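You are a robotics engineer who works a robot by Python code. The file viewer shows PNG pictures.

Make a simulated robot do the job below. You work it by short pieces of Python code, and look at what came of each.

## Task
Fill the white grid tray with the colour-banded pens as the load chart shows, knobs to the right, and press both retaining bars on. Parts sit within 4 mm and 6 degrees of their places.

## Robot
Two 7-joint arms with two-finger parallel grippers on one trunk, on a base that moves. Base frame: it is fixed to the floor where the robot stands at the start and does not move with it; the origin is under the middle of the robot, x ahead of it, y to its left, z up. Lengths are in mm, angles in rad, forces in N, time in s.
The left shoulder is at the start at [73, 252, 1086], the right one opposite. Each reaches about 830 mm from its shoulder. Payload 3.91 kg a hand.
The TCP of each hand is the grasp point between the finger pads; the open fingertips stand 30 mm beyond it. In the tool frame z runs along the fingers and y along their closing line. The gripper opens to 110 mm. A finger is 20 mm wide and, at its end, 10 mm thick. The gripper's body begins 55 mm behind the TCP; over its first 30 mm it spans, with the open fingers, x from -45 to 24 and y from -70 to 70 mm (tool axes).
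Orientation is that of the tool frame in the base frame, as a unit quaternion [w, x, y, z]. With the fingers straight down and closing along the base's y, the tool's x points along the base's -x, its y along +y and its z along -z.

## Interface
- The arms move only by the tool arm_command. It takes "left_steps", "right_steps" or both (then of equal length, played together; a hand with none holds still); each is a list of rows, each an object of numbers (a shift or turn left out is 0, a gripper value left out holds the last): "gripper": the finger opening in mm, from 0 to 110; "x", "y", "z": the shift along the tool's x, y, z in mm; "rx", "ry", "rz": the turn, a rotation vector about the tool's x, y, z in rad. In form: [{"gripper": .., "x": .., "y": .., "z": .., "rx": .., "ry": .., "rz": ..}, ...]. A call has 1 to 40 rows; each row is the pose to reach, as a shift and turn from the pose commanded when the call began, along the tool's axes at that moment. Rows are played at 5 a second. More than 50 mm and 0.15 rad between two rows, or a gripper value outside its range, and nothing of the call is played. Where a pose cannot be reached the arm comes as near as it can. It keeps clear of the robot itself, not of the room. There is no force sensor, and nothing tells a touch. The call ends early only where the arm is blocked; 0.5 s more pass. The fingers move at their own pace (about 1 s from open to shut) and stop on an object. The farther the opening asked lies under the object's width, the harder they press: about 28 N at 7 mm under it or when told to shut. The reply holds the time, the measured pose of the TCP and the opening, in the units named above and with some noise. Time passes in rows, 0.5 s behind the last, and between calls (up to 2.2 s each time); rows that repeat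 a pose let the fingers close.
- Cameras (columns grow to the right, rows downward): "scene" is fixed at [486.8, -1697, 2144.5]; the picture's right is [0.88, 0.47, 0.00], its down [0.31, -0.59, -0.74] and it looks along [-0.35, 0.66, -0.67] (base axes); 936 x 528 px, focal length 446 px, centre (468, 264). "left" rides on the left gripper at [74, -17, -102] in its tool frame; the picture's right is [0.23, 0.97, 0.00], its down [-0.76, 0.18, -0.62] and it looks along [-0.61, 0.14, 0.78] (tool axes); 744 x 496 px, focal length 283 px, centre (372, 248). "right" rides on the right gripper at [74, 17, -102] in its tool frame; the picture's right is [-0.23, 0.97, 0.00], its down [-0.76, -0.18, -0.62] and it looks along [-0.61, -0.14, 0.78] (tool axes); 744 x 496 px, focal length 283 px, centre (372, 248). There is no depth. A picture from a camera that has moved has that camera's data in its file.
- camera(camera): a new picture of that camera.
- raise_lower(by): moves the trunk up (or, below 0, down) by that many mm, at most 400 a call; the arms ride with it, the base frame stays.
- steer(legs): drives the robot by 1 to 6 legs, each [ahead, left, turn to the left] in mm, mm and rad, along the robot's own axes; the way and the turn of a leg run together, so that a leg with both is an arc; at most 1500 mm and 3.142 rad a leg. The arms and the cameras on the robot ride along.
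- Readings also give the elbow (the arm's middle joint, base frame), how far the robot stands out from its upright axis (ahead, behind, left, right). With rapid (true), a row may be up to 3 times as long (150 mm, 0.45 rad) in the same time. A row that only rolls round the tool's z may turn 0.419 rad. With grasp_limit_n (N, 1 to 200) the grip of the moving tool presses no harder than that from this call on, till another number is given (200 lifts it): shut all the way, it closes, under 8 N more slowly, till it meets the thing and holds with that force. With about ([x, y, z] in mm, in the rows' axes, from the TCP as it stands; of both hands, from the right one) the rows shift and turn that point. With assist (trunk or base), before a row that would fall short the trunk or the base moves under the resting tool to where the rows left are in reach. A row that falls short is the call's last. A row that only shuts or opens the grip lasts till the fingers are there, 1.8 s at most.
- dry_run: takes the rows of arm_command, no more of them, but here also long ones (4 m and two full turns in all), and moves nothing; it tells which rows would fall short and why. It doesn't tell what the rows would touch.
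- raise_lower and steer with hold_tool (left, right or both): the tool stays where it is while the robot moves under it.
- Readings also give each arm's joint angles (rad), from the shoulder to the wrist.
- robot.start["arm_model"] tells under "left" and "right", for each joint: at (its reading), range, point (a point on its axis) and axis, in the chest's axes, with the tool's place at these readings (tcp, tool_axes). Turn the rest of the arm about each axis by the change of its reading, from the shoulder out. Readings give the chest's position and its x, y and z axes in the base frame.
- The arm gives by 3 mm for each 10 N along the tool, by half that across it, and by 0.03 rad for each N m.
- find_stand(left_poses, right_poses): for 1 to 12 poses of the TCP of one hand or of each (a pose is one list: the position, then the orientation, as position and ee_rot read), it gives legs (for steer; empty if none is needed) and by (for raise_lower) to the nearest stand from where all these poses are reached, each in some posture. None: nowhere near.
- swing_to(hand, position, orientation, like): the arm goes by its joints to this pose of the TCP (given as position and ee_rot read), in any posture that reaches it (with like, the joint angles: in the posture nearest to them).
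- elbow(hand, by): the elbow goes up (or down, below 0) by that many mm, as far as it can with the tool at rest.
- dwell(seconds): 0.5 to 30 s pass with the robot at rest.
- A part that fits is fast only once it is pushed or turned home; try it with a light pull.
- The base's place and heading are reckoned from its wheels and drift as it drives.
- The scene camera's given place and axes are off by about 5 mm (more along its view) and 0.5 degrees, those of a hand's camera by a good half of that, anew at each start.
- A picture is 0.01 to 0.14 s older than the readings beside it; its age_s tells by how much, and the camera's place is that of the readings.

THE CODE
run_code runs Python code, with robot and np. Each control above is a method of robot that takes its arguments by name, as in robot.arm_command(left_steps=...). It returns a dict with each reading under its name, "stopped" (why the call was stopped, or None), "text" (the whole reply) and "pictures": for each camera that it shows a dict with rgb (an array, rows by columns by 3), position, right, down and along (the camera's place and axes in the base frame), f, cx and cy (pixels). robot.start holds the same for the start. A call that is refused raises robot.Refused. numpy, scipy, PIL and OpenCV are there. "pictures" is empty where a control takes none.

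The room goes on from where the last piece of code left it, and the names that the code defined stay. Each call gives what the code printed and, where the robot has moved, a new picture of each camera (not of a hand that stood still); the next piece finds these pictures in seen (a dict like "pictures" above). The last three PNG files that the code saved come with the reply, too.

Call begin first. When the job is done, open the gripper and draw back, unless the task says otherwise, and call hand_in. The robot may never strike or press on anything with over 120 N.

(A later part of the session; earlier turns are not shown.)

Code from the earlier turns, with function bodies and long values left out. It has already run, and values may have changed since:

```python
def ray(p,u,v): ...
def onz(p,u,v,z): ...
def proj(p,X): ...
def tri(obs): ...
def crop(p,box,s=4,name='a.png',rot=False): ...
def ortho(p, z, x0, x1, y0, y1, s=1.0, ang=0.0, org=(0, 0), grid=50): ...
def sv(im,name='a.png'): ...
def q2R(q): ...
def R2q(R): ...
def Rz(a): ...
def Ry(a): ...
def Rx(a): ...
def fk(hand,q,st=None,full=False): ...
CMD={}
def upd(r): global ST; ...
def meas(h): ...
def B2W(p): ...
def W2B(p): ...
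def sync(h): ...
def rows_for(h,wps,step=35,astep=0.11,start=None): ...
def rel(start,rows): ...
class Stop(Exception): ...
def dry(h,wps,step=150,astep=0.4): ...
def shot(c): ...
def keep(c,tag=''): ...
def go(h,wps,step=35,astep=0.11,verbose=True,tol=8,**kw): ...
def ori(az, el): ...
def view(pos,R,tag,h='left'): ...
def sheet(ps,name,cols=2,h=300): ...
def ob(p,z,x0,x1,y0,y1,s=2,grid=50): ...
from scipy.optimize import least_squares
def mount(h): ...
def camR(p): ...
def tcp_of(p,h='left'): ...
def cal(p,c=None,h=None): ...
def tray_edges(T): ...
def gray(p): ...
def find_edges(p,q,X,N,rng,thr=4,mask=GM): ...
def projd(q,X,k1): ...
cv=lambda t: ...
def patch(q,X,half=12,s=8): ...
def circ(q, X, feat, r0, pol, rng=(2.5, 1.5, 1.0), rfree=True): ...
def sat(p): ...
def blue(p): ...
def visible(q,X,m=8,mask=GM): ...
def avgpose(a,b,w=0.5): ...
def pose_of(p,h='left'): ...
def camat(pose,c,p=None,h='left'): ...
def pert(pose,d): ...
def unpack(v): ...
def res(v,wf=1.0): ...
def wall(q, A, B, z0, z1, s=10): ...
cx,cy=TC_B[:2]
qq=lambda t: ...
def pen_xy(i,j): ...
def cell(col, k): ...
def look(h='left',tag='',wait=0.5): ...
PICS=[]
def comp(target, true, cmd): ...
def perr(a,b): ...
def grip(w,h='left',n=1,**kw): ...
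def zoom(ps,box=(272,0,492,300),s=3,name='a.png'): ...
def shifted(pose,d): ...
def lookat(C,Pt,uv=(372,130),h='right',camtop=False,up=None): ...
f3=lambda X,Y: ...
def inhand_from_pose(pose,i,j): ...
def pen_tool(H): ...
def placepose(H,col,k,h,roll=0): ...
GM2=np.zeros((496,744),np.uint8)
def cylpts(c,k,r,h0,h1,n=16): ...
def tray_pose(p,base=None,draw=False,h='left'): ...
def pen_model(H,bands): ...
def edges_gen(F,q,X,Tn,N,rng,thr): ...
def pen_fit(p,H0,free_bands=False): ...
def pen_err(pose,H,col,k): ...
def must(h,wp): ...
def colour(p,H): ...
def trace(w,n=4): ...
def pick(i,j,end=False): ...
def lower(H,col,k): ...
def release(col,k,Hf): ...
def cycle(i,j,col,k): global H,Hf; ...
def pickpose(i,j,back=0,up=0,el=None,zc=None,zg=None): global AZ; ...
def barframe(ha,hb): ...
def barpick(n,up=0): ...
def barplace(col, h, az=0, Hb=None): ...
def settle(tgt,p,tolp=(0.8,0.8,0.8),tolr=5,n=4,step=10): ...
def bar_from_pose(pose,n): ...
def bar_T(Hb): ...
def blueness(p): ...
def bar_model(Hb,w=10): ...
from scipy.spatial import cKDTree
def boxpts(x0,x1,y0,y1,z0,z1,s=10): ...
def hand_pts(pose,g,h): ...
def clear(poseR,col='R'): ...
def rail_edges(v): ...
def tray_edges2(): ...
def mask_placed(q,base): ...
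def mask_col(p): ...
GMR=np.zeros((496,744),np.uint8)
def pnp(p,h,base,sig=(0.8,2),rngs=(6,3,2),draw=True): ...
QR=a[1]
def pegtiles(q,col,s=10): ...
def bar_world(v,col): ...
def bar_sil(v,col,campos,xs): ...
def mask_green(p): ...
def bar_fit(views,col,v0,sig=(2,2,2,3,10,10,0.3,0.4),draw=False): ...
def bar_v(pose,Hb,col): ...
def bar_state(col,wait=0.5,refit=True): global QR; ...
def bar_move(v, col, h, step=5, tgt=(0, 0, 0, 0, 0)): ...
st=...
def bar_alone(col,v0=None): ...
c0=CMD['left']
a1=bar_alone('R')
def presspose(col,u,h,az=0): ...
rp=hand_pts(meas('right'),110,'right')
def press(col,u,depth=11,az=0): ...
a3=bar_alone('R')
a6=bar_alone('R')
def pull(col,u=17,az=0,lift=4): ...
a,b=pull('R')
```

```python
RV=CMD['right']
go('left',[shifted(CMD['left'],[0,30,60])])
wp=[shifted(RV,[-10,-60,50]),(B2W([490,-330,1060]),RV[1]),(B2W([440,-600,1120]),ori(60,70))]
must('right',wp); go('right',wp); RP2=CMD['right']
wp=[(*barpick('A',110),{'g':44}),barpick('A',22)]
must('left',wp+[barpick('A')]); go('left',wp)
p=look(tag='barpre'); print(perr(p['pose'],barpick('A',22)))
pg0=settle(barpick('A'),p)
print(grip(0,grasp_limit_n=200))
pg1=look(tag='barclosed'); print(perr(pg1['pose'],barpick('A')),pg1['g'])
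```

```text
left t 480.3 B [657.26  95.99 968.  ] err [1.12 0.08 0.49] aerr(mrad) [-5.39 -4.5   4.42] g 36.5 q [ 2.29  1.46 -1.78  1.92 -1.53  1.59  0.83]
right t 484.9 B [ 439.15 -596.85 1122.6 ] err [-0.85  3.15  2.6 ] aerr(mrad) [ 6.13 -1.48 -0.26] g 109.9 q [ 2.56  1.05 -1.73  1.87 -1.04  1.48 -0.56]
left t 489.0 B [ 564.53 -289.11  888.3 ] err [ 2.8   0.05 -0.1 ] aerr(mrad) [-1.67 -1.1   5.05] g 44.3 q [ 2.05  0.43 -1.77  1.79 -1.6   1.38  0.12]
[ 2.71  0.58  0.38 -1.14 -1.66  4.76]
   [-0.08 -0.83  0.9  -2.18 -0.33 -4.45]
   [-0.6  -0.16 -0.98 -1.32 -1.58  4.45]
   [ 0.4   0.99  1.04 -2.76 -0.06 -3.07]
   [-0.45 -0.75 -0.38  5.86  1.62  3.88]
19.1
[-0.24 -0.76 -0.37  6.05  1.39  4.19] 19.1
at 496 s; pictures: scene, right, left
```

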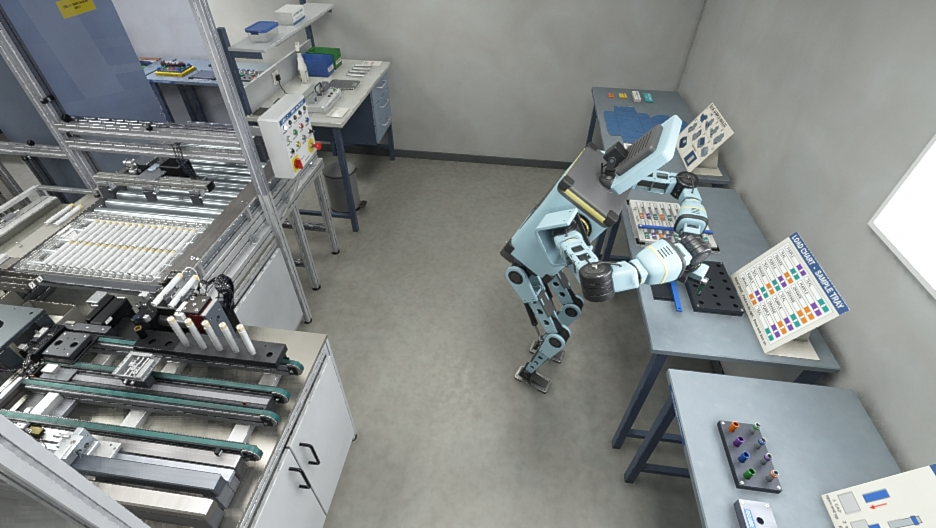

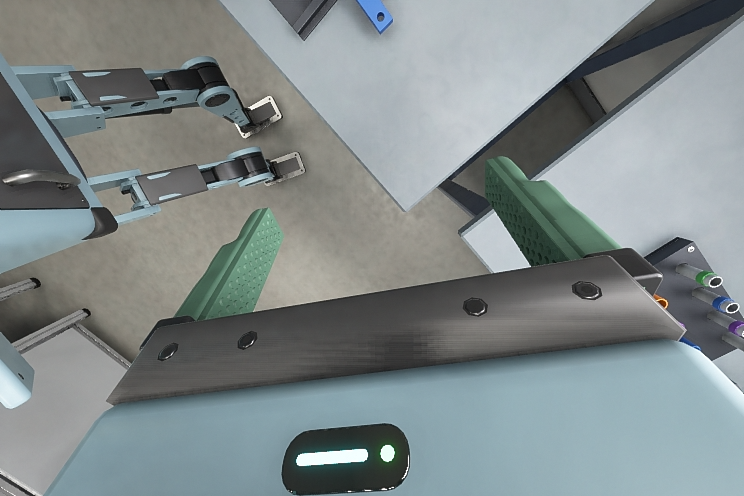

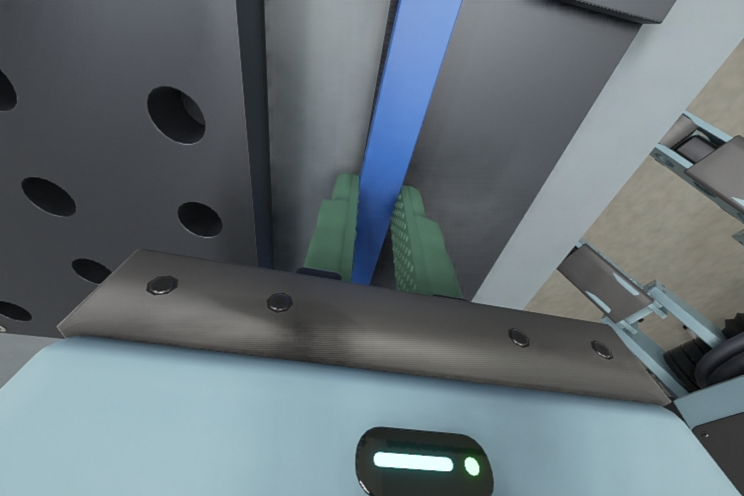

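```python
HB=bar_from_pose(pg1['pose'],'A'); print(HB)
c0=CMD['left']
go('left',[(*shifted(c0,[0,0,12]),{'step':6}),(*shifted(c0,[0,0,90]),{'step':25})])
wp=[barplace('L',75,0,bar_T(HB)),barplace('L',25,0,bar_T(HB))]; must('left',wp)
go('left',wp,step=30,astep=0.1)
pg3=look(tag='barhov')
for C in [(560,30,1020),(560,0,1020),(570,-30,1020),(580,30,1030),(600,0,1020),(560,-60,1015)]:
    tg=lookat(C,(600,228,865),(365,140),camtop=True)
    print(C,W2B(tg[0]),np.round(clear(tg,'L')),dry('right',[(B2W([490,-330,1060]),tg[1]),shifted(tg,[-10,-80,50]),tg])[:150])
```

```text
[-0.62  0.   23.64  0.01  0.  ]
left t 497.5 B [ 563.37 -289.63  959.3 ] err [4.07 0.1  4.25] aerr(mrad) [-1.28 -2.01  6.75] g 19.1 q [ 2.18  0.43 -1.7   1.81 -1.46  1.48  0.12]
left t 501.9 B [641.19 229.62 903.2 ] err [-0.23  1.57 -1.43] aerr(mrad) [-2.84  0.65  4.56] g 19.1 q [ 2.06  1.7  -1.72  1.79 -1.59  1.45  0.46]
(560, 30, 1020) [566.7  100.84 914.37] [ 44. 886.] right hand would fall short: row 7 (row 7: the arm would meet the robot's body; short by 90.0 mm and 0.0 rad; no clear posture reaches the last pose f
(560, 0, 1020) [566.03  77.55 919.15] [ 60. 887.] right hand would fall short: row 7 (row 7: the arm would meet the robot's body; short by 58.0 mm and 0.0 rad; no clear posture reaches the last pose f
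(570, -30, 1020) [572.13  52.87 923.31] [ 79. 888.] right hand would fall short: row 7 (row 7: the arm would meet the robot's body; short by 40.0 mm and 0.0 rad; no clear posture reaches the last pose f
(580, 30, 1030) [579.28  97.14 921.78] [ 39. 896.] right hand would fall short: row 6, 7 (row 6: the arm would meet the robot's body; short by 21.0 mm and 0.0 rad; no clear posture reaches the last pos
(600, 0, 1020) [592.54  76.71 918.61] [ 51. 887.] right hand would fall short: row 7 (row 7: the arm would meet the robot's body; short by 90.0 mm and 0.0 rad; no clear posture reaches the last pose f
(560, -60, 1015) [564.77  28.56 923.59] [104. 885.] right hand would fall short: row 6 (row 6: the arm would meet the robot's body; short by 6.0 mm and 0.0 rad; the last pose is in reach with the trunk
at 502 s; pictures: scene, left
```

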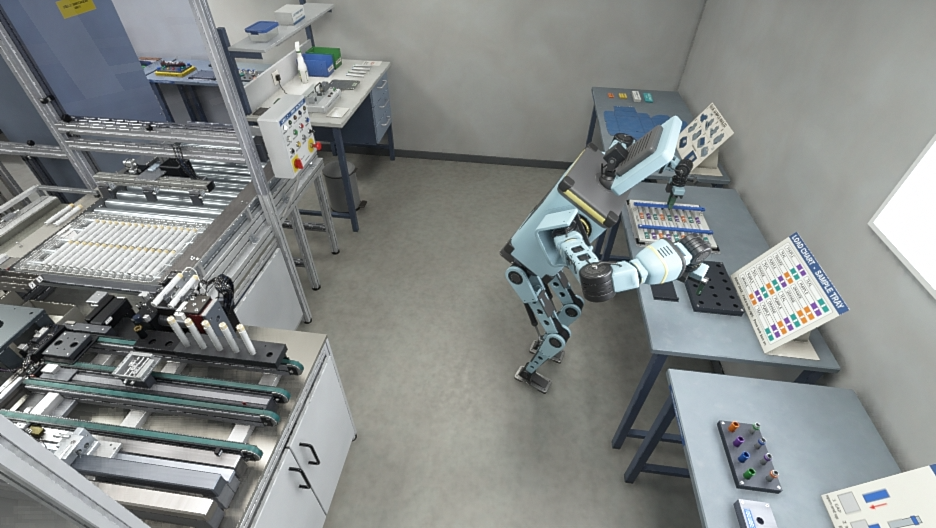

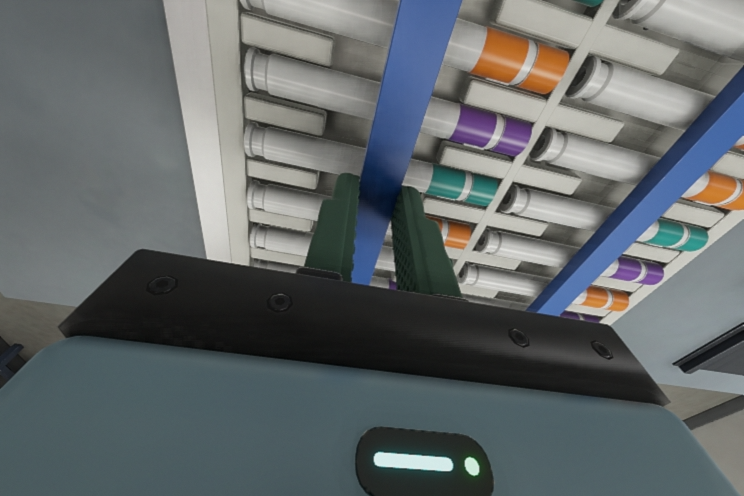

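```python
for C in [(570,-70,1025),(565,-85,1020),(560,-110,1020)]:
    tg=lookat(C,(600,228,865),(365,120),camtop=True); wp=[(B2W([490,-330,1060]),tg[1]),shifted(tg,[-10,-80,50]),tg]
    t=dry('right',wp,35,0.11); print(C,W2B(tg[0]),np.round(clear(tg,'L')),t[:150])
    if 'every row' in t: break
else: raise Stop('no view')
go('right',wp[:2]); go('right',wp[2:],step=20); RV=CMD['right']
pr=look('right','barside')
a=pnp(pr,'right',GMR,(2.5,5)); print(a[2:]); QR=a[1]
sv(pr['dbg'],'a.png')
st=bar_state('L'); sv(pegtiles(st[5],'L'),'b.png')
```

```text
(570, -70, 1025) [569.11  11.89 927.46] [117. 893.] every row is in reach
right t 506.6 B [561.33 -68.61 978.5 ] err [ 2.21 -0.5   1.04] aerr(mrad) [-2.02 -1.97 -3.86] g 109.9 q [ 1.84 -0.05 -1.68  1.49 -0.86  0.24 -0.96]
right t 507.9 B [569.21  13.29 930.  ] err [0.1  1.41 2.54] aerr(mrad) [-0.84 -4.12 -1.42] g 109.9 q [ 1.67 -0.3  -1.66  1.17 -0.9   0.28 -1.07]
(array([-0.74, -0.97, -3.  ,  3.37,  5.39, -3.42]), 84, np.float64(0.1901373301446131))
   hand [-1.17  1.39 24.59 -2.37  1.85  3.12] pnp [-0.82 -0.19 -0.01  1.56  1.43 -0.29] 80
   bar [-1.62  1.11 21.9  -2.05 -0.48  1.54  9.8   9.31] front [-1.62  0.86 21.83] back [-1.63  1.36 21.98] n [25, 121] holes [ 0.38 -0.21 -0.7   0.04]
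at 509 s; pictures: scene, right, a.png, b.png
```

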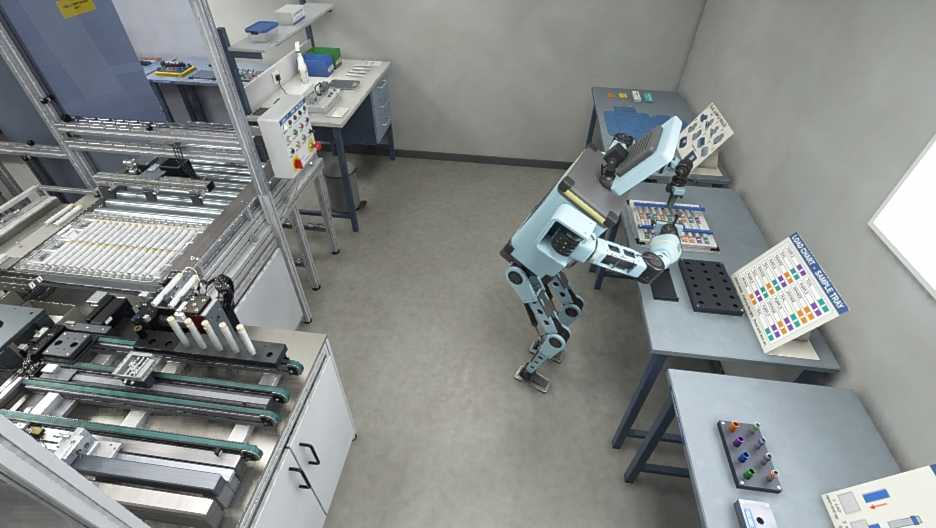

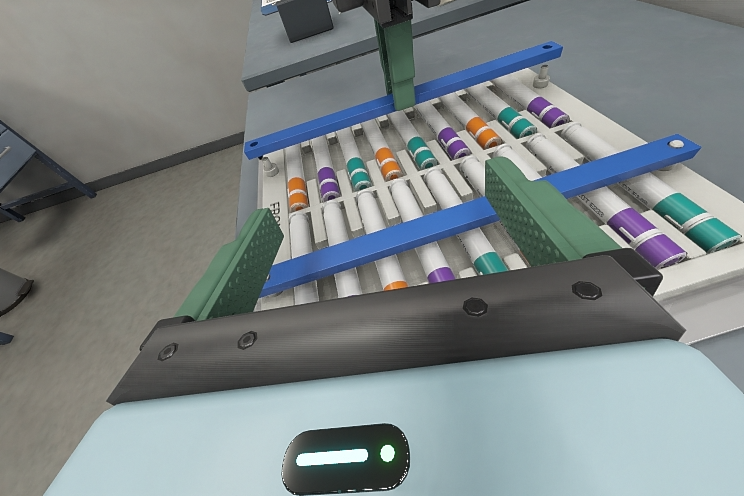

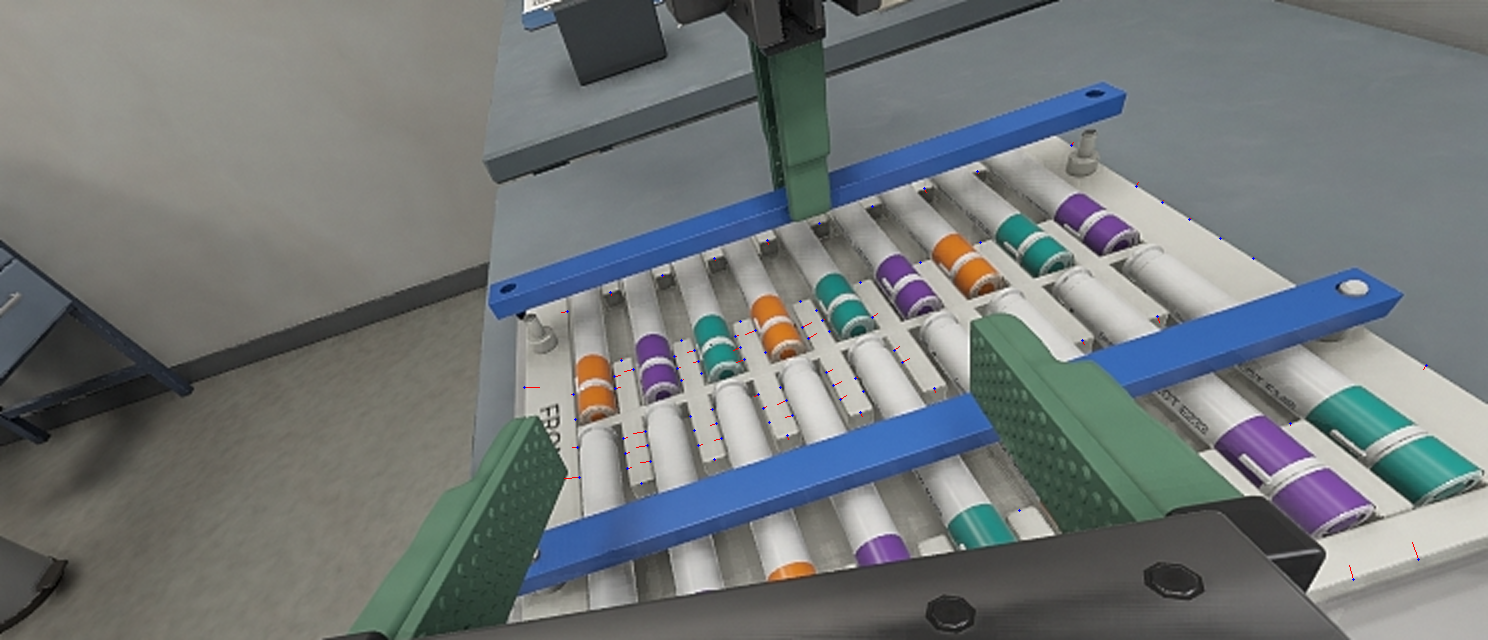

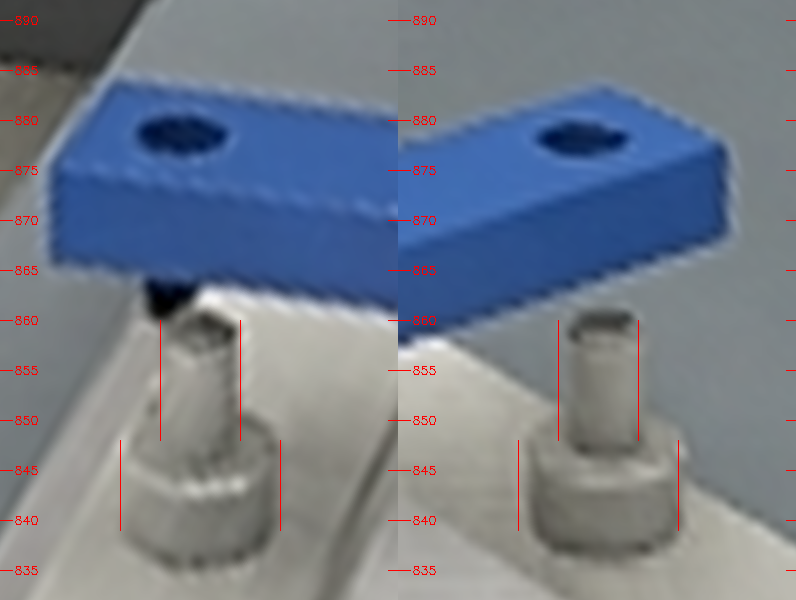

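```python
TG=(0.3,0,0,0,0)
def off(st): return max(np.hypot(e[0]-TG[0],e[1]-TG[1]) for e in st[2])
bar_move(st[0],'L',16,tgt=TG); st=bar_state('L')
for it in range(8):
    if off(st)<0.5 and abs(st[2][0][2]-st[2][1][2])<1.2 and st[0][2]<16: break
    v=st[0].copy(); g=0.7; tv=np.array([TG[0],TG[1],15,0,0,0]); v[:6]=tv+g*(v[:6]-tv)
    bar_move(v,'L',15,tgt=TG); st=bar_state('L')
sv(pegtiles(st[5],'L'),'b.png')
```

```text
hand [ 1.88 -0.64 19.45 -1.03  2.57  2.6 ] pnp [-0.44  0.51  0.3   2.27  1.91 -0.54] 79
   bar [ 1.45 -0.95 16.74 -1.17 -0.54  1.53  9.8   9.22] front [ 1.45 -1.2  16.65] back [ 1.45 -0.71 16.82] n [25, 121] holes [ 0.63  0.08 -0.16  0.25]
   hand [ 0.64  0.48 18.21 -1.25  2.53  3.16] pnp [-1.28 -0.05  0.56  1.63  2.15 -2.  ] 77
   bar [ 0.23  0.16 15.47 -1.25 -0.48  2.01  9.8   9.26] front [ 0.23 -0.16 15.39] back [ 0.23  0.49 15.54] n [25, 121] holes [ 0.65 -0.01 -0.24  0.17]
at 511 s; pictures: scene, left, b.png
```

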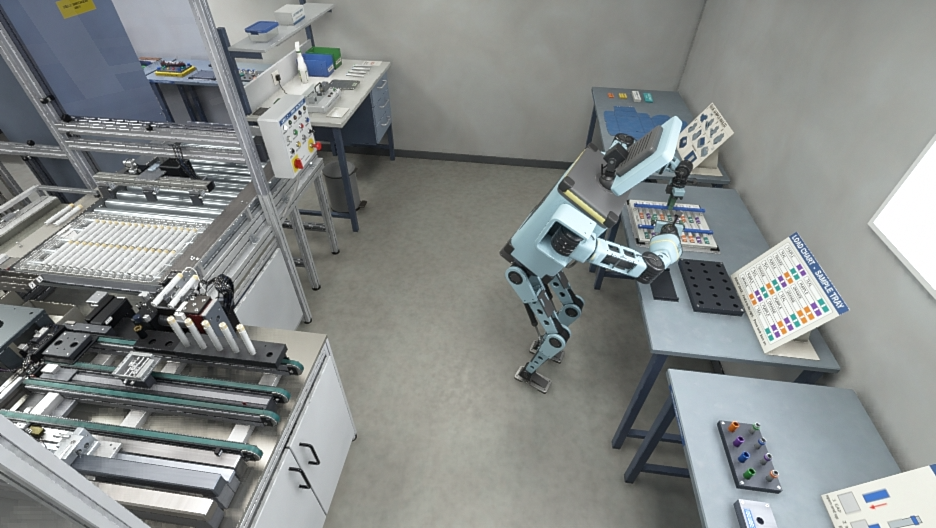

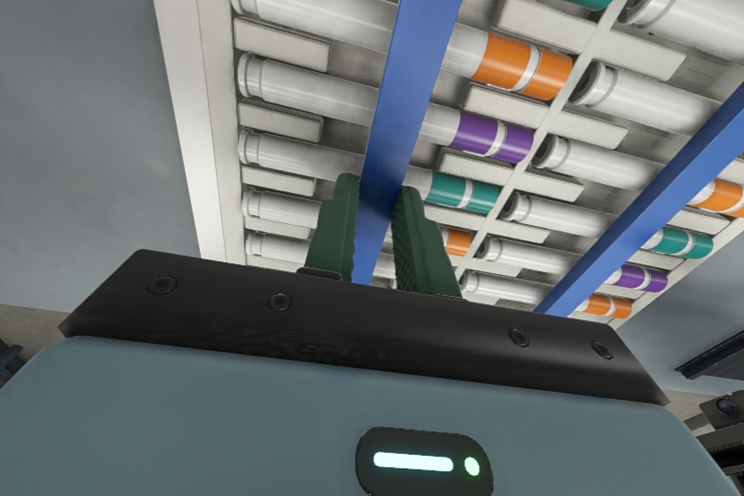

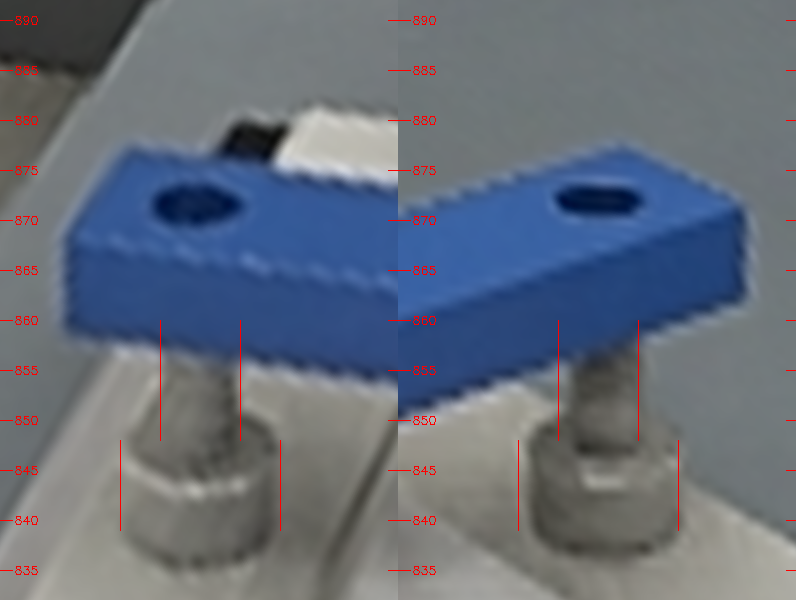

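```python
for d in (2.5,3,3,3,2.5):
    h0=[e[2] for e in st[2]]
    go('left',[shifted(CMD['left'],[0,0,-d])],step=2.5); st=bar_state('L')
    if min(a-e[2] for a,e in zip(h0,st[2]))<0.4*d or st[0][2]<2: break
sv(pegtiles(st[5],'L'),'b.png')
```

```text
left t 511.7 B [641.49 227.58 894.9 ] err [-1.07  0.03 -0.11] aerr(mrad) [-2.87 -0.57  9.14] g 19.1 q [ 2.05  1.69 -1.73  1.78 -1.6   1.43  0.46]
   hand [ 0.79  0.11 16.36 -0.1   3.98  2.66] pnp [ 0.16  0.35  1.34  2.36  4.62 -2.03] 75
   bar [ 0.51 -0.22 13.65 -0.13 -0.01  2.1   9.79  9.21] front [ 0.51 -0.56 13.65] back [ 0.51  0.12 13.65] n [25, 121] holes [ 0.67  0.04 -0.23  0.14]
left t 513.0 B [642.6  227.69 893.  ] err [0.04 0.14 0.99] aerr(mrad) [-5.21 -2.17  7.18] g 19.1 q [ 2.05  1.69 -1.74  1.78 -1.6   1.42  0.46]
   hand [ 0.85  0.14 12.73 -0.03  4.05  2.29] pnp [-0.14  0.56 -0.92  3.53  3.51 -0.39] 74
   bar [ 0.47 -0.2  10.03 -0.   -0.03  2.05  9.79  9.24] front [ 0.47 -0.53 10.03] back [ 0.47  0.13 10.04] n [25, 121] holes [ 0.44  0.04 -0.22  0.09]
left t 514.1 B [642.2 227.2 887.9] err [-0.36 -0.35 -1.11] aerr(mrad) [-4.85 -0.2   5.21] g 19.1 q [ 2.04  1.69 -1.74  1.78 -1.6   1.41  0.46]
   hand [ 0.87  0.24  9.63 -0.52  3.25  2.39] pnp [ 0.28  0.74  0.7   3.11  2.94 -0.45] 71
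   bar [ 0.4  -0.1   6.9  -0.57  0.01  1.95  9.79  9.22] front [ 0.4  -0.42  6.9 ] back [0.4  0.21 6.9 ] n [26, 121] holes [ 0.72  0.01 -0.21  0.24]
left t 515.2 B [642.63 227.47 886.1 ] err [ 0.06 -0.08  0.09] aerr(mrad) [-4.85 -0.2   5.21] g 19.1 q [ 2.04  1.69 -1.74  1.78 -1.6   1.4   0.46]
   hand [ 0.96  0.2   6.95 -0.1   3.37  2.06] pnp [-0.13  0.48  0.63  4.1   3.37 -0.49] 69
   bar [ 0.86 -0.17  4.14  0.12  0.42  2.53  9.82  9.08] front [ 0.86 -0.58  4.21] back [0.86 0.24 4.08] n [25, 121] holes [-0.01 -0.02]
left t 516.2 B [642.59 227.38 884.2 ] err [ 0.03 -0.17  0.69] aerr(mrad) [-6.83  0.16  2.89] g 19.1 q [ 2.03  1.69 -1.75  1.78 -1.6   1.39  0.46]
   hand [ 0.73  0.05  4.28  2.88  3.96 -0.21] pnp [-0.62 -0.27 -0.03  4.8   2.85 -1.72] 67
   bar [ 0.25 -0.31  1.69  3.16  0.99  0.85  9.81  9.  ] front [ 0.25 -0.45  1.85] back [ 0.25 -0.18  1.53] n [25, 121] holes [-0.02 -0.09]
at 517 s; pictures: scene, left, b.png
```

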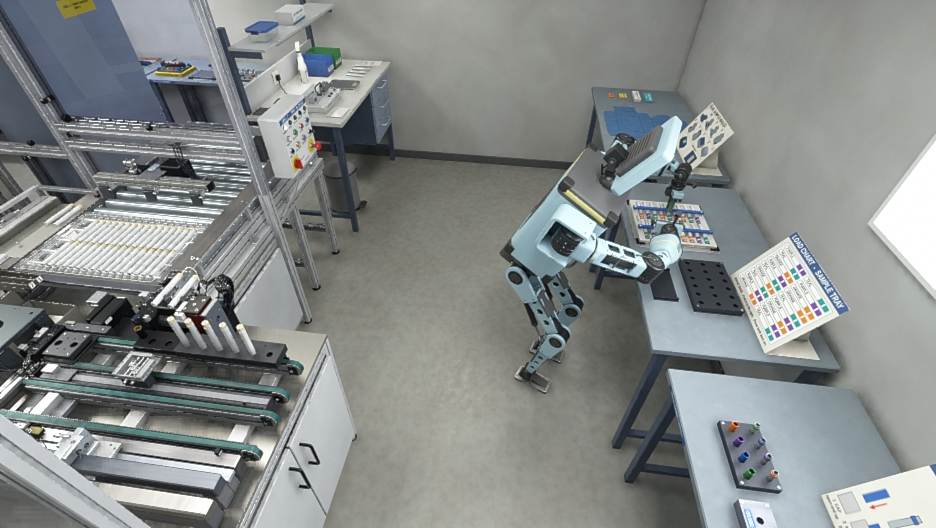

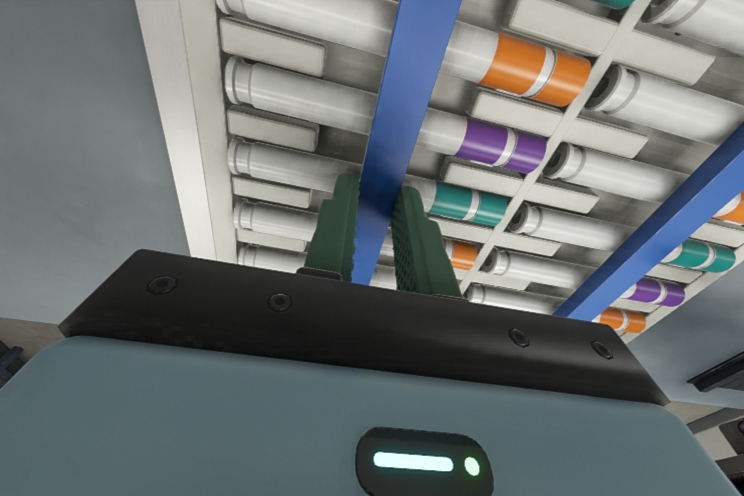

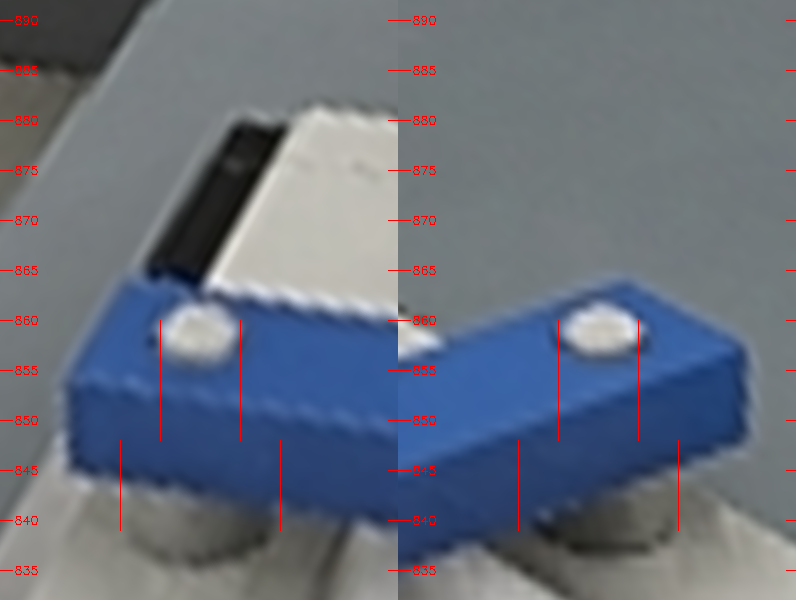

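```python
print(grip(34)); a0=bar_alone('L')
c0=CMD['left']; go('left',[(*shifted(c0,[0,0,24]),{'step':12})]); print(grip(0))
must('left',[presspose('L',-138,14),presspose('L',-138,-10),presspose('L',138,14),presspose('L',138,-10)])
press('L',0); press('L',-138,10); press('L',138,10); a6=bar_alone('L')
a,b=pull('L')
sv(np.vstack([pegtiles(x[2],'L')[200:] for x in (a6,a,b)]),'b.png')
```

```text
34.1
   bar [ 0.51 -0.02  1.71 -0.06  0.52 -0.18  9.69  9.37] front [0.51 0.01 1.79] back [ 0.51 -0.05  1.62] n [118] holes [-0.25 -0.54]
left t 518.2 B [641.95 228.8  907.2 ] err [-0.61  1.24 -0.31] aerr(mrad) [-2.89 -0.57  4.85] g 34.1 q [ 2.05  1.7  -1.69  1.79 -1.59  1.47  0.46]
0.0
 press L 0 (asked below top, reached above top) [(2, np.float64(0.9)), (5, np.float64(0.9)), (11, np.float64(0.8))] [-0.49 -1.44  0.8   0.47 -3.76  2.39]
   bar [ 1.54  0.    0.87 -0.12  1.24 -0.17  9.69  9.33] front [1.54 0.03 1.07] back [ 1.54 -0.03  0.67] n [128] holes [-0.2  -0.5  -0.1  -0.13]
 press L -138 (asked below top, reached above top) [(2, np.float64(1.2)), (5, np.float64(1.1)), (10, np.float64(1.1))] [ 1.44  0.72  1.1   3.47 -3.88  1.98]
   bar [ 1.45  0.    0.92 -0.09  0.32 -0.15  9.69  9.32] front [1.45 0.03 0.98] back [ 1.45 -0.02  0.87] n [127] holes [-0.24 -0.97 -0.11 -0.25]
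 press L 138 (asked below top, reached above top) [(2, np.float64(0.9)), (5, np.float64(0.9)), (10, np.float64(0.9))] [ 1.2   0.5   0.88 -2.   -0.37  0.73]
   bar [ 2.34 -0.03  1.04 -0.15  2.88 -0.25  9.69  9.35] front [2.34 0.01 1.5 ] back [ 2.34 -0.07  0.57] n [126] holes [-0.42 -0.55]
   bar [ 0.62 -0.06  1.13 -0.09  1.02 -0.34  9.69  9.36] front [ 0.62 -0.01  1.29] back [ 0.62 -0.12  0.97] n [130] holes [ 0.03 -0.66 -0.69 -0.07]
   bar [ 0.23 -0.01  1.81 -0.1   0.35 -0.1   9.69  9.36] front [0.23 0.01 1.86] back [ 0.23 -0.03  1.75] n [120] holes [-0.15 -0.42]
   bar [ 0.73  0.07  6.87 -0.18 -1.28  0.08  9.69  9.38] front [0.73 0.06 6.66] back [0.73 0.09 7.07] n [120] holes [-0.28  0.54  0.21  0.07]
 pull 19.3 hand rose 4.67152816325074 bar rose 5.059159514092206
at 545 s; pictures: scene, left, b.png
```

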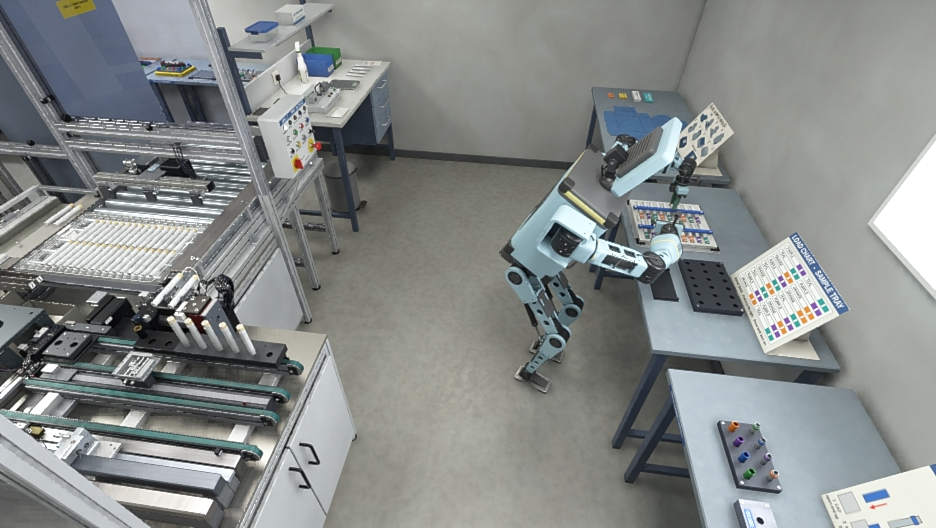

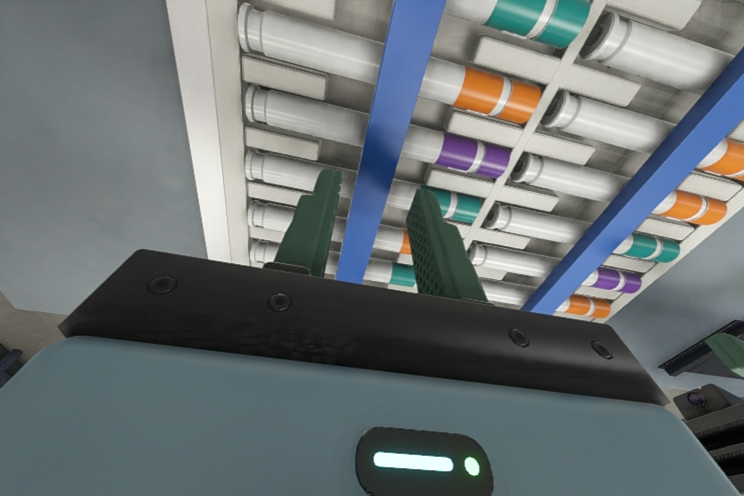

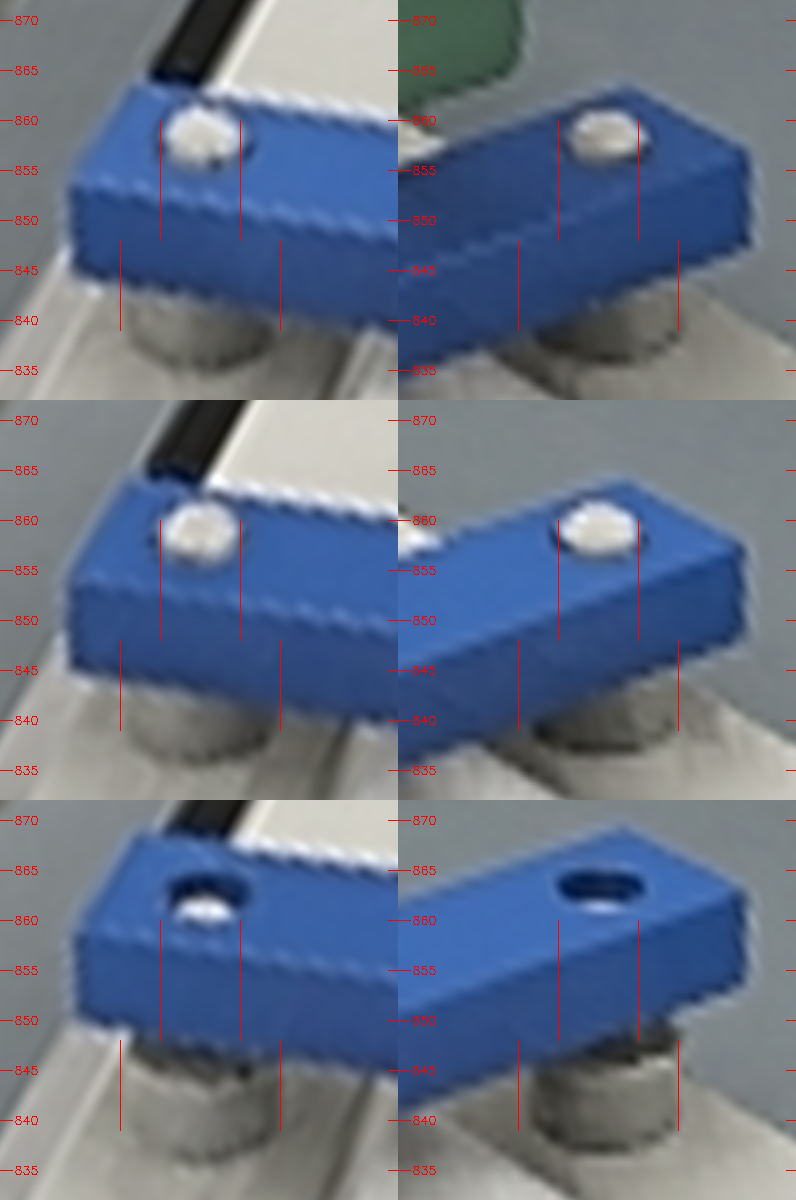

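```python
def pull(col,u=0,az=0,lift=3,force=3):
    P0=presspose(col,u,-4.5,az)
    go('left',[(*presspose(col,u,14,az),{'g':30})],verbose=False); p=look(tag='pp')
    base=comp(P0,p['pose'],CMD['left']); go('left',[base],step=7,verbose=False)
    w=grip(0,grasp_limit_n=force); p0=look(tag='pull0',wait=1.0); a=bar_alone(col)
    go('left',[shifted(base,[0,0,lift])],step=1,verbose=False); p1=look(tag='pull1'); b=bar_alone(col)
    print(' pull',w,p0['g'],p1['g'],'hand rose',perr(p1['pose'],p0['pose'])[2],'bar rose',b[0][2]-a[0][2])
    go('left',[base],step=2,verbose=False); grip(30)
    go('left',[shifted(base,[0,0,22])],step=12,verbose=False)
    return a,b
a,b=pull('L')
print(grip(0,grasp_limit_n=200))
press('L',0,12); press('L',-138,12); press('L',138,12)
a2,b2=pull('L')
sv(np.vstack([pegtiles(x[2],'L')[200:] for x in (b,a2,b2)]),'b.png')
```

```text
bar [ 0.89 -0.03  1.84 -0.01  0.01 -0.24  9.7   9.35] front [0.89 0.01 1.85] back [ 0.89 -0.07  1.84] n [120] holes [-0.07 -0.48 -0.37 -0.48]
   bar [ 1.09 -0.03  1.55 -0.04  0.18 -0.23  9.7   9.38] front [1.09 0.01 1.58] back [ 1.09 -0.07  1.52] n [120] holes [-0.3  -0.29]
 pull 19.8 19.9 19.7 hand rose 1.747869022635541 bar rose -0.29212301259488127
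0.0
 press L 0 (asked below top, reached above top) [(2, np.float64(1.4)), (5, np.float64(1.3)), (12, np.float64(1.3))] [-1.22  0.02  1.26 -1.19 -3.87 -0.14]
   bar [ 1.6   0.01  0.78 -0.06  0.96 -0.14  9.69  9.32] front [1.6  0.03 0.94] back [ 1.6  -0.02  0.63] n [127] holes [-0.24 -0.54 -0.13 -0.58]
 press L -138 (asked below top, reached above top) [(2, np.float64(1.4)), (5, np.float64(1.4)), (12, np.float64(1.5))] [ 1.9  -0.81  1.45  1.71 -5.    0.97]
   bar [ 1.44  0.    0.99 -0.07 -0.17 -0.15  9.69  9.33] front [1.44 0.03 0.96] back [ 1.44 -0.02  1.02] n [127] holes [-0.23 -1.03 -0.12 -0.24]
 press L 138 (asked below top, reached above top) [(2, np.float64(0.8)), (5, np.float64(0.8)), (12, np.float64(0.7))] [-0.12 -0.95  0.65 -0.74 -3.37  0.99]
   bar [ 2.07  0.02  0.48 -0.07  2.62 -0.1   9.69  9.35] front [2.08 0.03 0.9 ] back [2.07 0.   0.06] n [125] holes [-0.45 -0.58]
   bar [ 0.99 -0.03  1.65 -0.04  0.18 -0.23  9.7   9.37] front [0.99 0.01 1.68] back [ 0.99 -0.07  1.62] n [120] holes [-0.3  -0.32]
   bar [ 0.    0.    2.02 -0.11  0.06 -0.    9.69  9.38] front [0.   0.   2.03] back [0.   0.   2.01] n [121] holes []
 pull 20.0 20.1 20.0 hand rose 0.9030299960406863 bar rose 0.370929943471505
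at 581 s; pictures: scene, left, b.png
```

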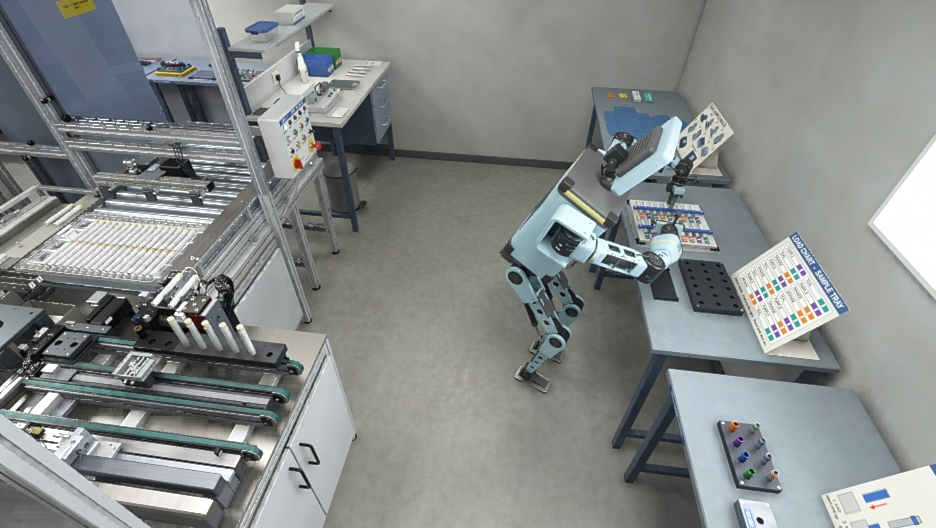

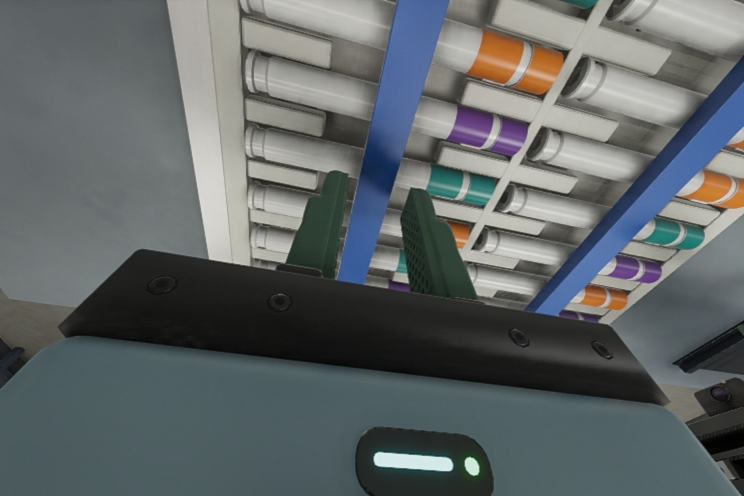

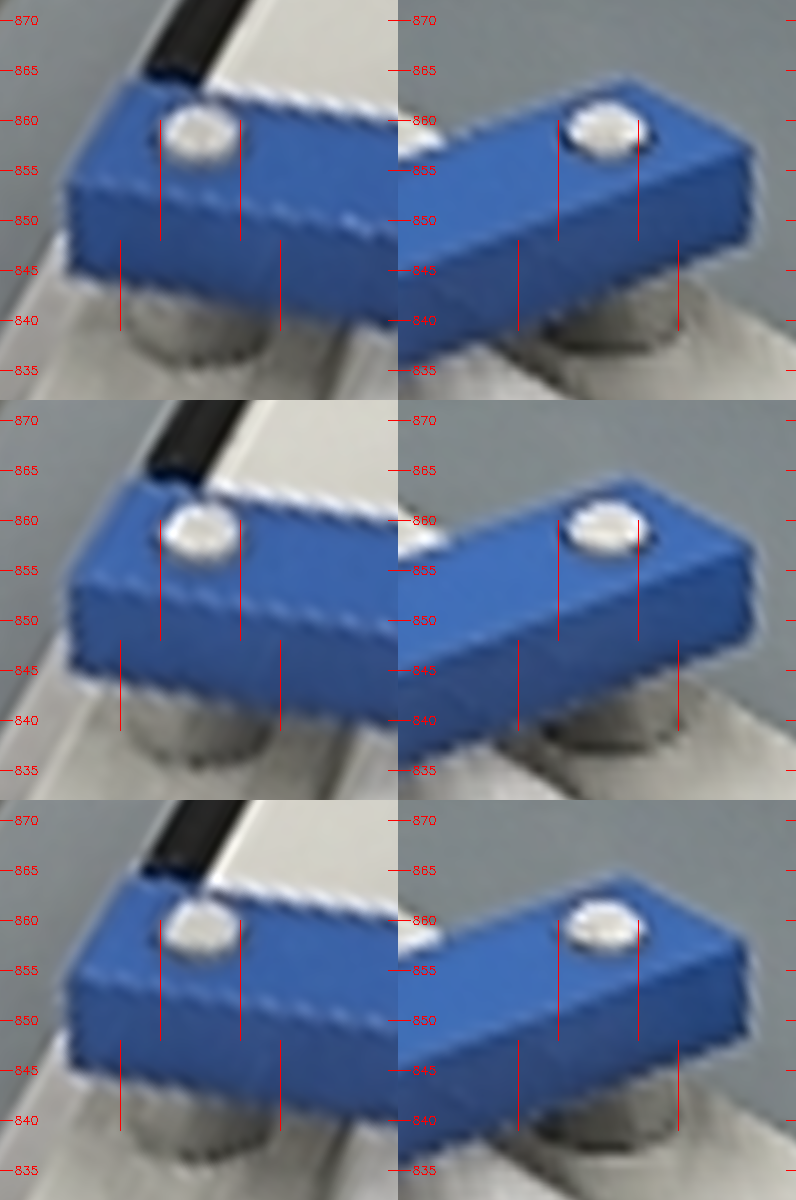

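```python
P0s=[p for p in PICS if p['tag']=='pull0']; P1s=[p for p in PICS if p['tag']=='pull1']
for nm,p0,p1 in zip(['R 20N','L 20N','L 3N before','L 3N after'],P0s,P1s):
    a=pnp(p0,'left',GM2,draw=False); q1=dict(p1); q1['pose']=a[0]; b=pnp(q1,'left',GM2,sig=(4,5),draw=False)
    ask=perr(p1['cmd'],p0['cmd'])[2]; rise=perr(b[0],a[0])[2]
    print(nm,'asked',round(ask,1),'rose',round(rise,2),'lag force about',round((ask-rise)/0.3,1),'N', 'hand over aim before',round(perr(a[0],p0['cmd'])[2],1))
zoom([P0s[2],P1s[2],P0s[3],P1s[3]],(320,120,450,290),3)
```

```text
R 20N asked 4.0 rose 0.01 lag force about 13.3 N hand over aim before 0.4
L 20N asked 4.0 rose 4.8 lag force about -2.7 N hand over aim before -0.3
L 3N before asked 3.0 rose 1.7 lag force about 4.3 N hand over aim before 0.2
L 3N after asked 3.0 rose 0.68 lag force about 7.7 N hand over aim before 0.3
at 581 s; pictures: a.png
```

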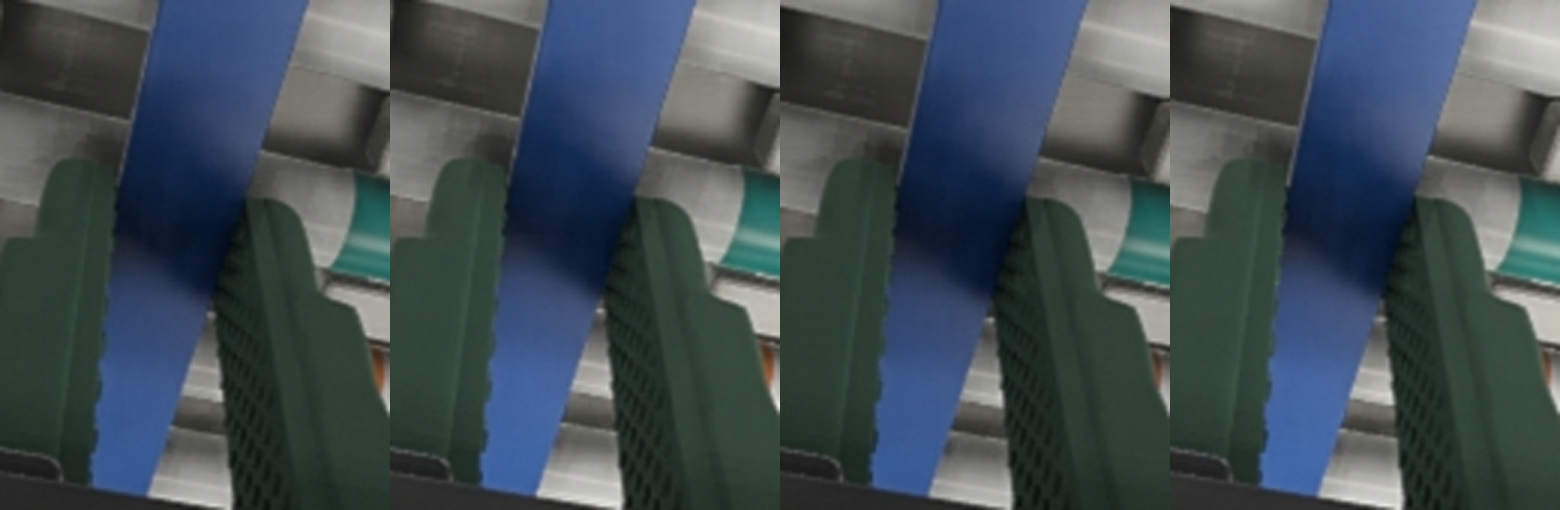

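```python
i0=max(i for i,p in enumerate(PICS) if p['tag']=='barside' and p['cam']=='right' and W2B(p['pose'][0])[1]<-20)
for p in PICS[i0:]:
    if p['cam']!='left' or p['tag'] not in('pp','press','pull0','pull1'): continue
    b=W2B(p['pose'][0])
    if abs(b[0]-cx)>40: continue
    col='L' if b[1]>cy else 'R'
    a=pnp(p,'left',GM2,draw=False); q=a[1]
    v0=np.array([0,0,1.6,0,0,0,9.7,9.3]); xs=np.arange(25,75,3.)+(b[0]-cx)
    e=edges_gen(blueness(p),q,*bar_sil(v0,col,q['position'],xs),5,12)
    f=lambda u:((proj(q,bar_sil(v0+[0,u[0],0,0,0,0,u[1],0],col,q['position'],xs)[0][e[:,0].astype(int)])-e[:,1:3])*e[:,3:5]).sum(1)
    s=least_squares(f,[0,0],loss='soft_l1',f_scale=0.3)
    print(col,p['tag'],'hand y',round(W2B(a[0][0])[1]-cy-(80.75 if col=='L' else -80.75),2),'bar y, half width',s.x)
```

```text
R pp hand y 1.43 bar y, half width [0.16 0.04]
R press hand y -0.93 bar y, half width [0.12 0.04]
R press hand y -0.92 bar y, half width [0.14 0.05]
R press hand y -1.03 bar y, half width [0.11 0.05]
R pp hand y 0.95 bar y, half width [0.16 0.03]
R pull0 hand y 0.3 bar y, half width [0.12 0.  ]
R pull1 hand y 0.4 bar y, half width [ 0.19 -0.  ]
L pp hand y 0.32 bar y, half width [0.   0.13]
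L press hand y -0.9 bar y, half width [-0.18  0.13]
L press hand y -0.95 bar y, half width [-0.21  0.13]
L press hand y -0.96 bar y, half width [-0.21  0.13]
L pp hand y 0.56 bar y, half width [-0.21  0.12]
L pull0 hand y 0.43 bar y, half width [-0.11  0.06]
L pull1 hand y 0.72 bar y, half width [-0.48  0.44]
L pp hand y -0.51 bar y, half width [0.1  0.12]
L pull0 hand y -0.3 bar y, half width [-0.05  0.11]
L pull1 hand y -0.43 bar y, half width [-0.21  0.13]
L pp hand y 0.18 bar y, half width [-0.16  0.13]
L press hand y 0.59 bar y, half width [-0.14  0.11]
L press hand y 0.58 bar y, half width [-0.16  0.08]
L press hand y 0.53 bar y, half width [-0.15  0.09]
L pp hand y -0.77 bar y, half width [0.09 0.14]
L pull0 hand y 0.06 bar y, half width [-0.14  0.09]
L pull1 hand y 0.11 bar y, half width [-0.11  0.09]
at 581 s; pictures: none, as the robot has not moved
```

```python
def bar_y(p,col):
    b=W2B(p['pose'][0]); a=pnp(p,'left',GM2,draw=False); q=a[1]
    v0=np.array([0,0,1.6,0,0,0,9.7,9.3]); xs=np.arange(25,75,3.)+(b[0]-cx)
    e=edges_gen(blueness(p),q,*bar_sil(v0,col,q['position'],xs),5,12)
    f=lambda u:((proj(q,bar_sil(v0+[0,u[0],0,0,0,0,u[1],0],col,q['position'],xs)[0][e[:,0].astype(int)])-e[:,1:3])*e[:,3:5]).sum(1)
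    s=least_squares(f,[0,0],loss='soft_l1',f_scale=0.3); y0=cy+(80.75 if col=='L' else -80.75)
    print(col,'aim y %.2f hand y %.2f bar y %.2f'%(W2B(p['cmd'][0])[1]-y0,W2B(a[0][0])[1]-y0,s.x[0]))
def wiggle(col):
    go('left',[(*presspose(col,0,14),{'g':30})],verbose=False); p=look(tag='pp')
    base=comp(presspose(col,0,-4.5),p['pose'],CMD['left']); go('left',[base],step=7,verbose=False)
    bar_y(look(tag='w'),col)
    grip(0,grasp_limit_n=15); bar_y(look(tag='w'),col)
    for d in (1.3,-1.3,0):
        go('left',[shifted(base,[0,d,0])],verbose=False); bar_y(look(tag='w'),col)
    grip(30); go('left',[shifted(base,[0,0,22])],step=12,verbose=False)
wiggle('L')
```

```text
L aim y -0.72 hand y -0.28 bar y -0.17
L aim y -0.72 hand y -0.10 bar y -0.12
L aim y 0.58 hand y -0.06 bar y -0.11
L aim y -2.02 hand y -0.18 bar y -0.13
L aim y -0.72 hand y -0.16 bar y -0.11
at 589 s; pictures: scene
```

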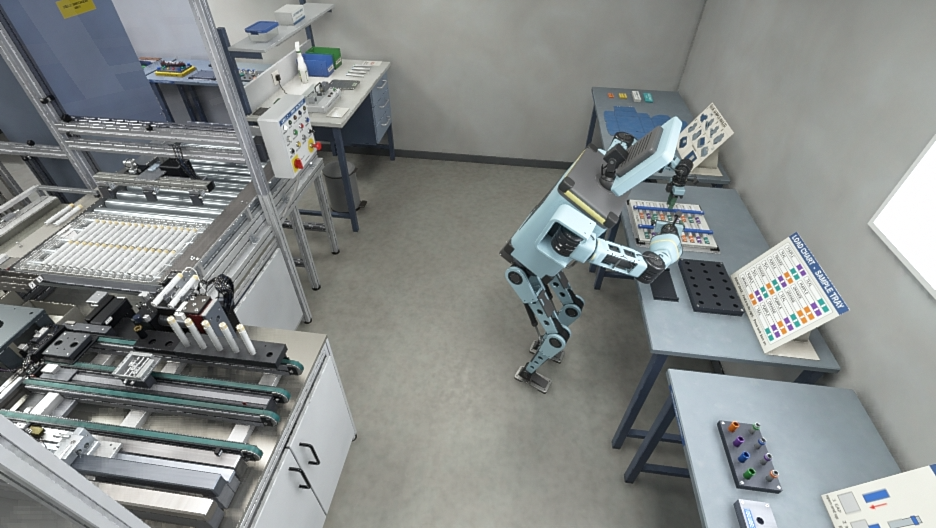

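```python
wp=[shifted(RV,[-10,-80,50]),(B2W([490,-330,1060]),RV[1]),RP2]
must('right',wp); go('right',wp)
def press2(col,u,depth=10):
    go('left',[presspose(col,u,16)],verbose=False); p=look(tag='pp',wait=0)
    base=comp(presspose(col,u,3),p['pose'],CMD['left']); go('left',[base],step=6,verbose=False)
    go('left',[(*shifted(base,[0,0,-3-depth]),{'step':2.5,'hold':2})],verbose=False,tol=25); p=look(tag='press',wait=0)
    print(' press',col,u,perr(p['pose'],presspose(col,u,0))[:3])
    go('left',[(*base,{'step':5}),shifted(base,[0,0,16])],verbose=False)
grip(0,grasp_limit_n=200); press2('L',0)
go('left',[presspose('R',0,25)],verbose=False)
wiggle('R')
grip(0,grasp_limit_n=200); press2('R',0)
```

```text
right t 594.1 B [ 440.34 -600.51 1122.  ] err [ 0.34 -0.51  2.  ] aerr(mrad) [-2.41  3.84  1.35] g 109.9 q [ 2.59  1.05 -1.74  1.86 -1.03  1.49 -0.57]
 press L 0 [0.14 0.01 1.45]
R aim y -0.20 hand y -0.26 bar y 0.15
R aim y -0.20 hand y 0.44 bar y 0.33
R aim y 1.10 hand y 0.47 bar y 0.32
R aim y -1.50 hand y 0.37 bar y 0.29
R aim y -0.20 hand y 0.43 bar y 0.32
 press R 0 [ 1.21 -0.25  1.11]
at 614 s; pictures: scene, right, left
```

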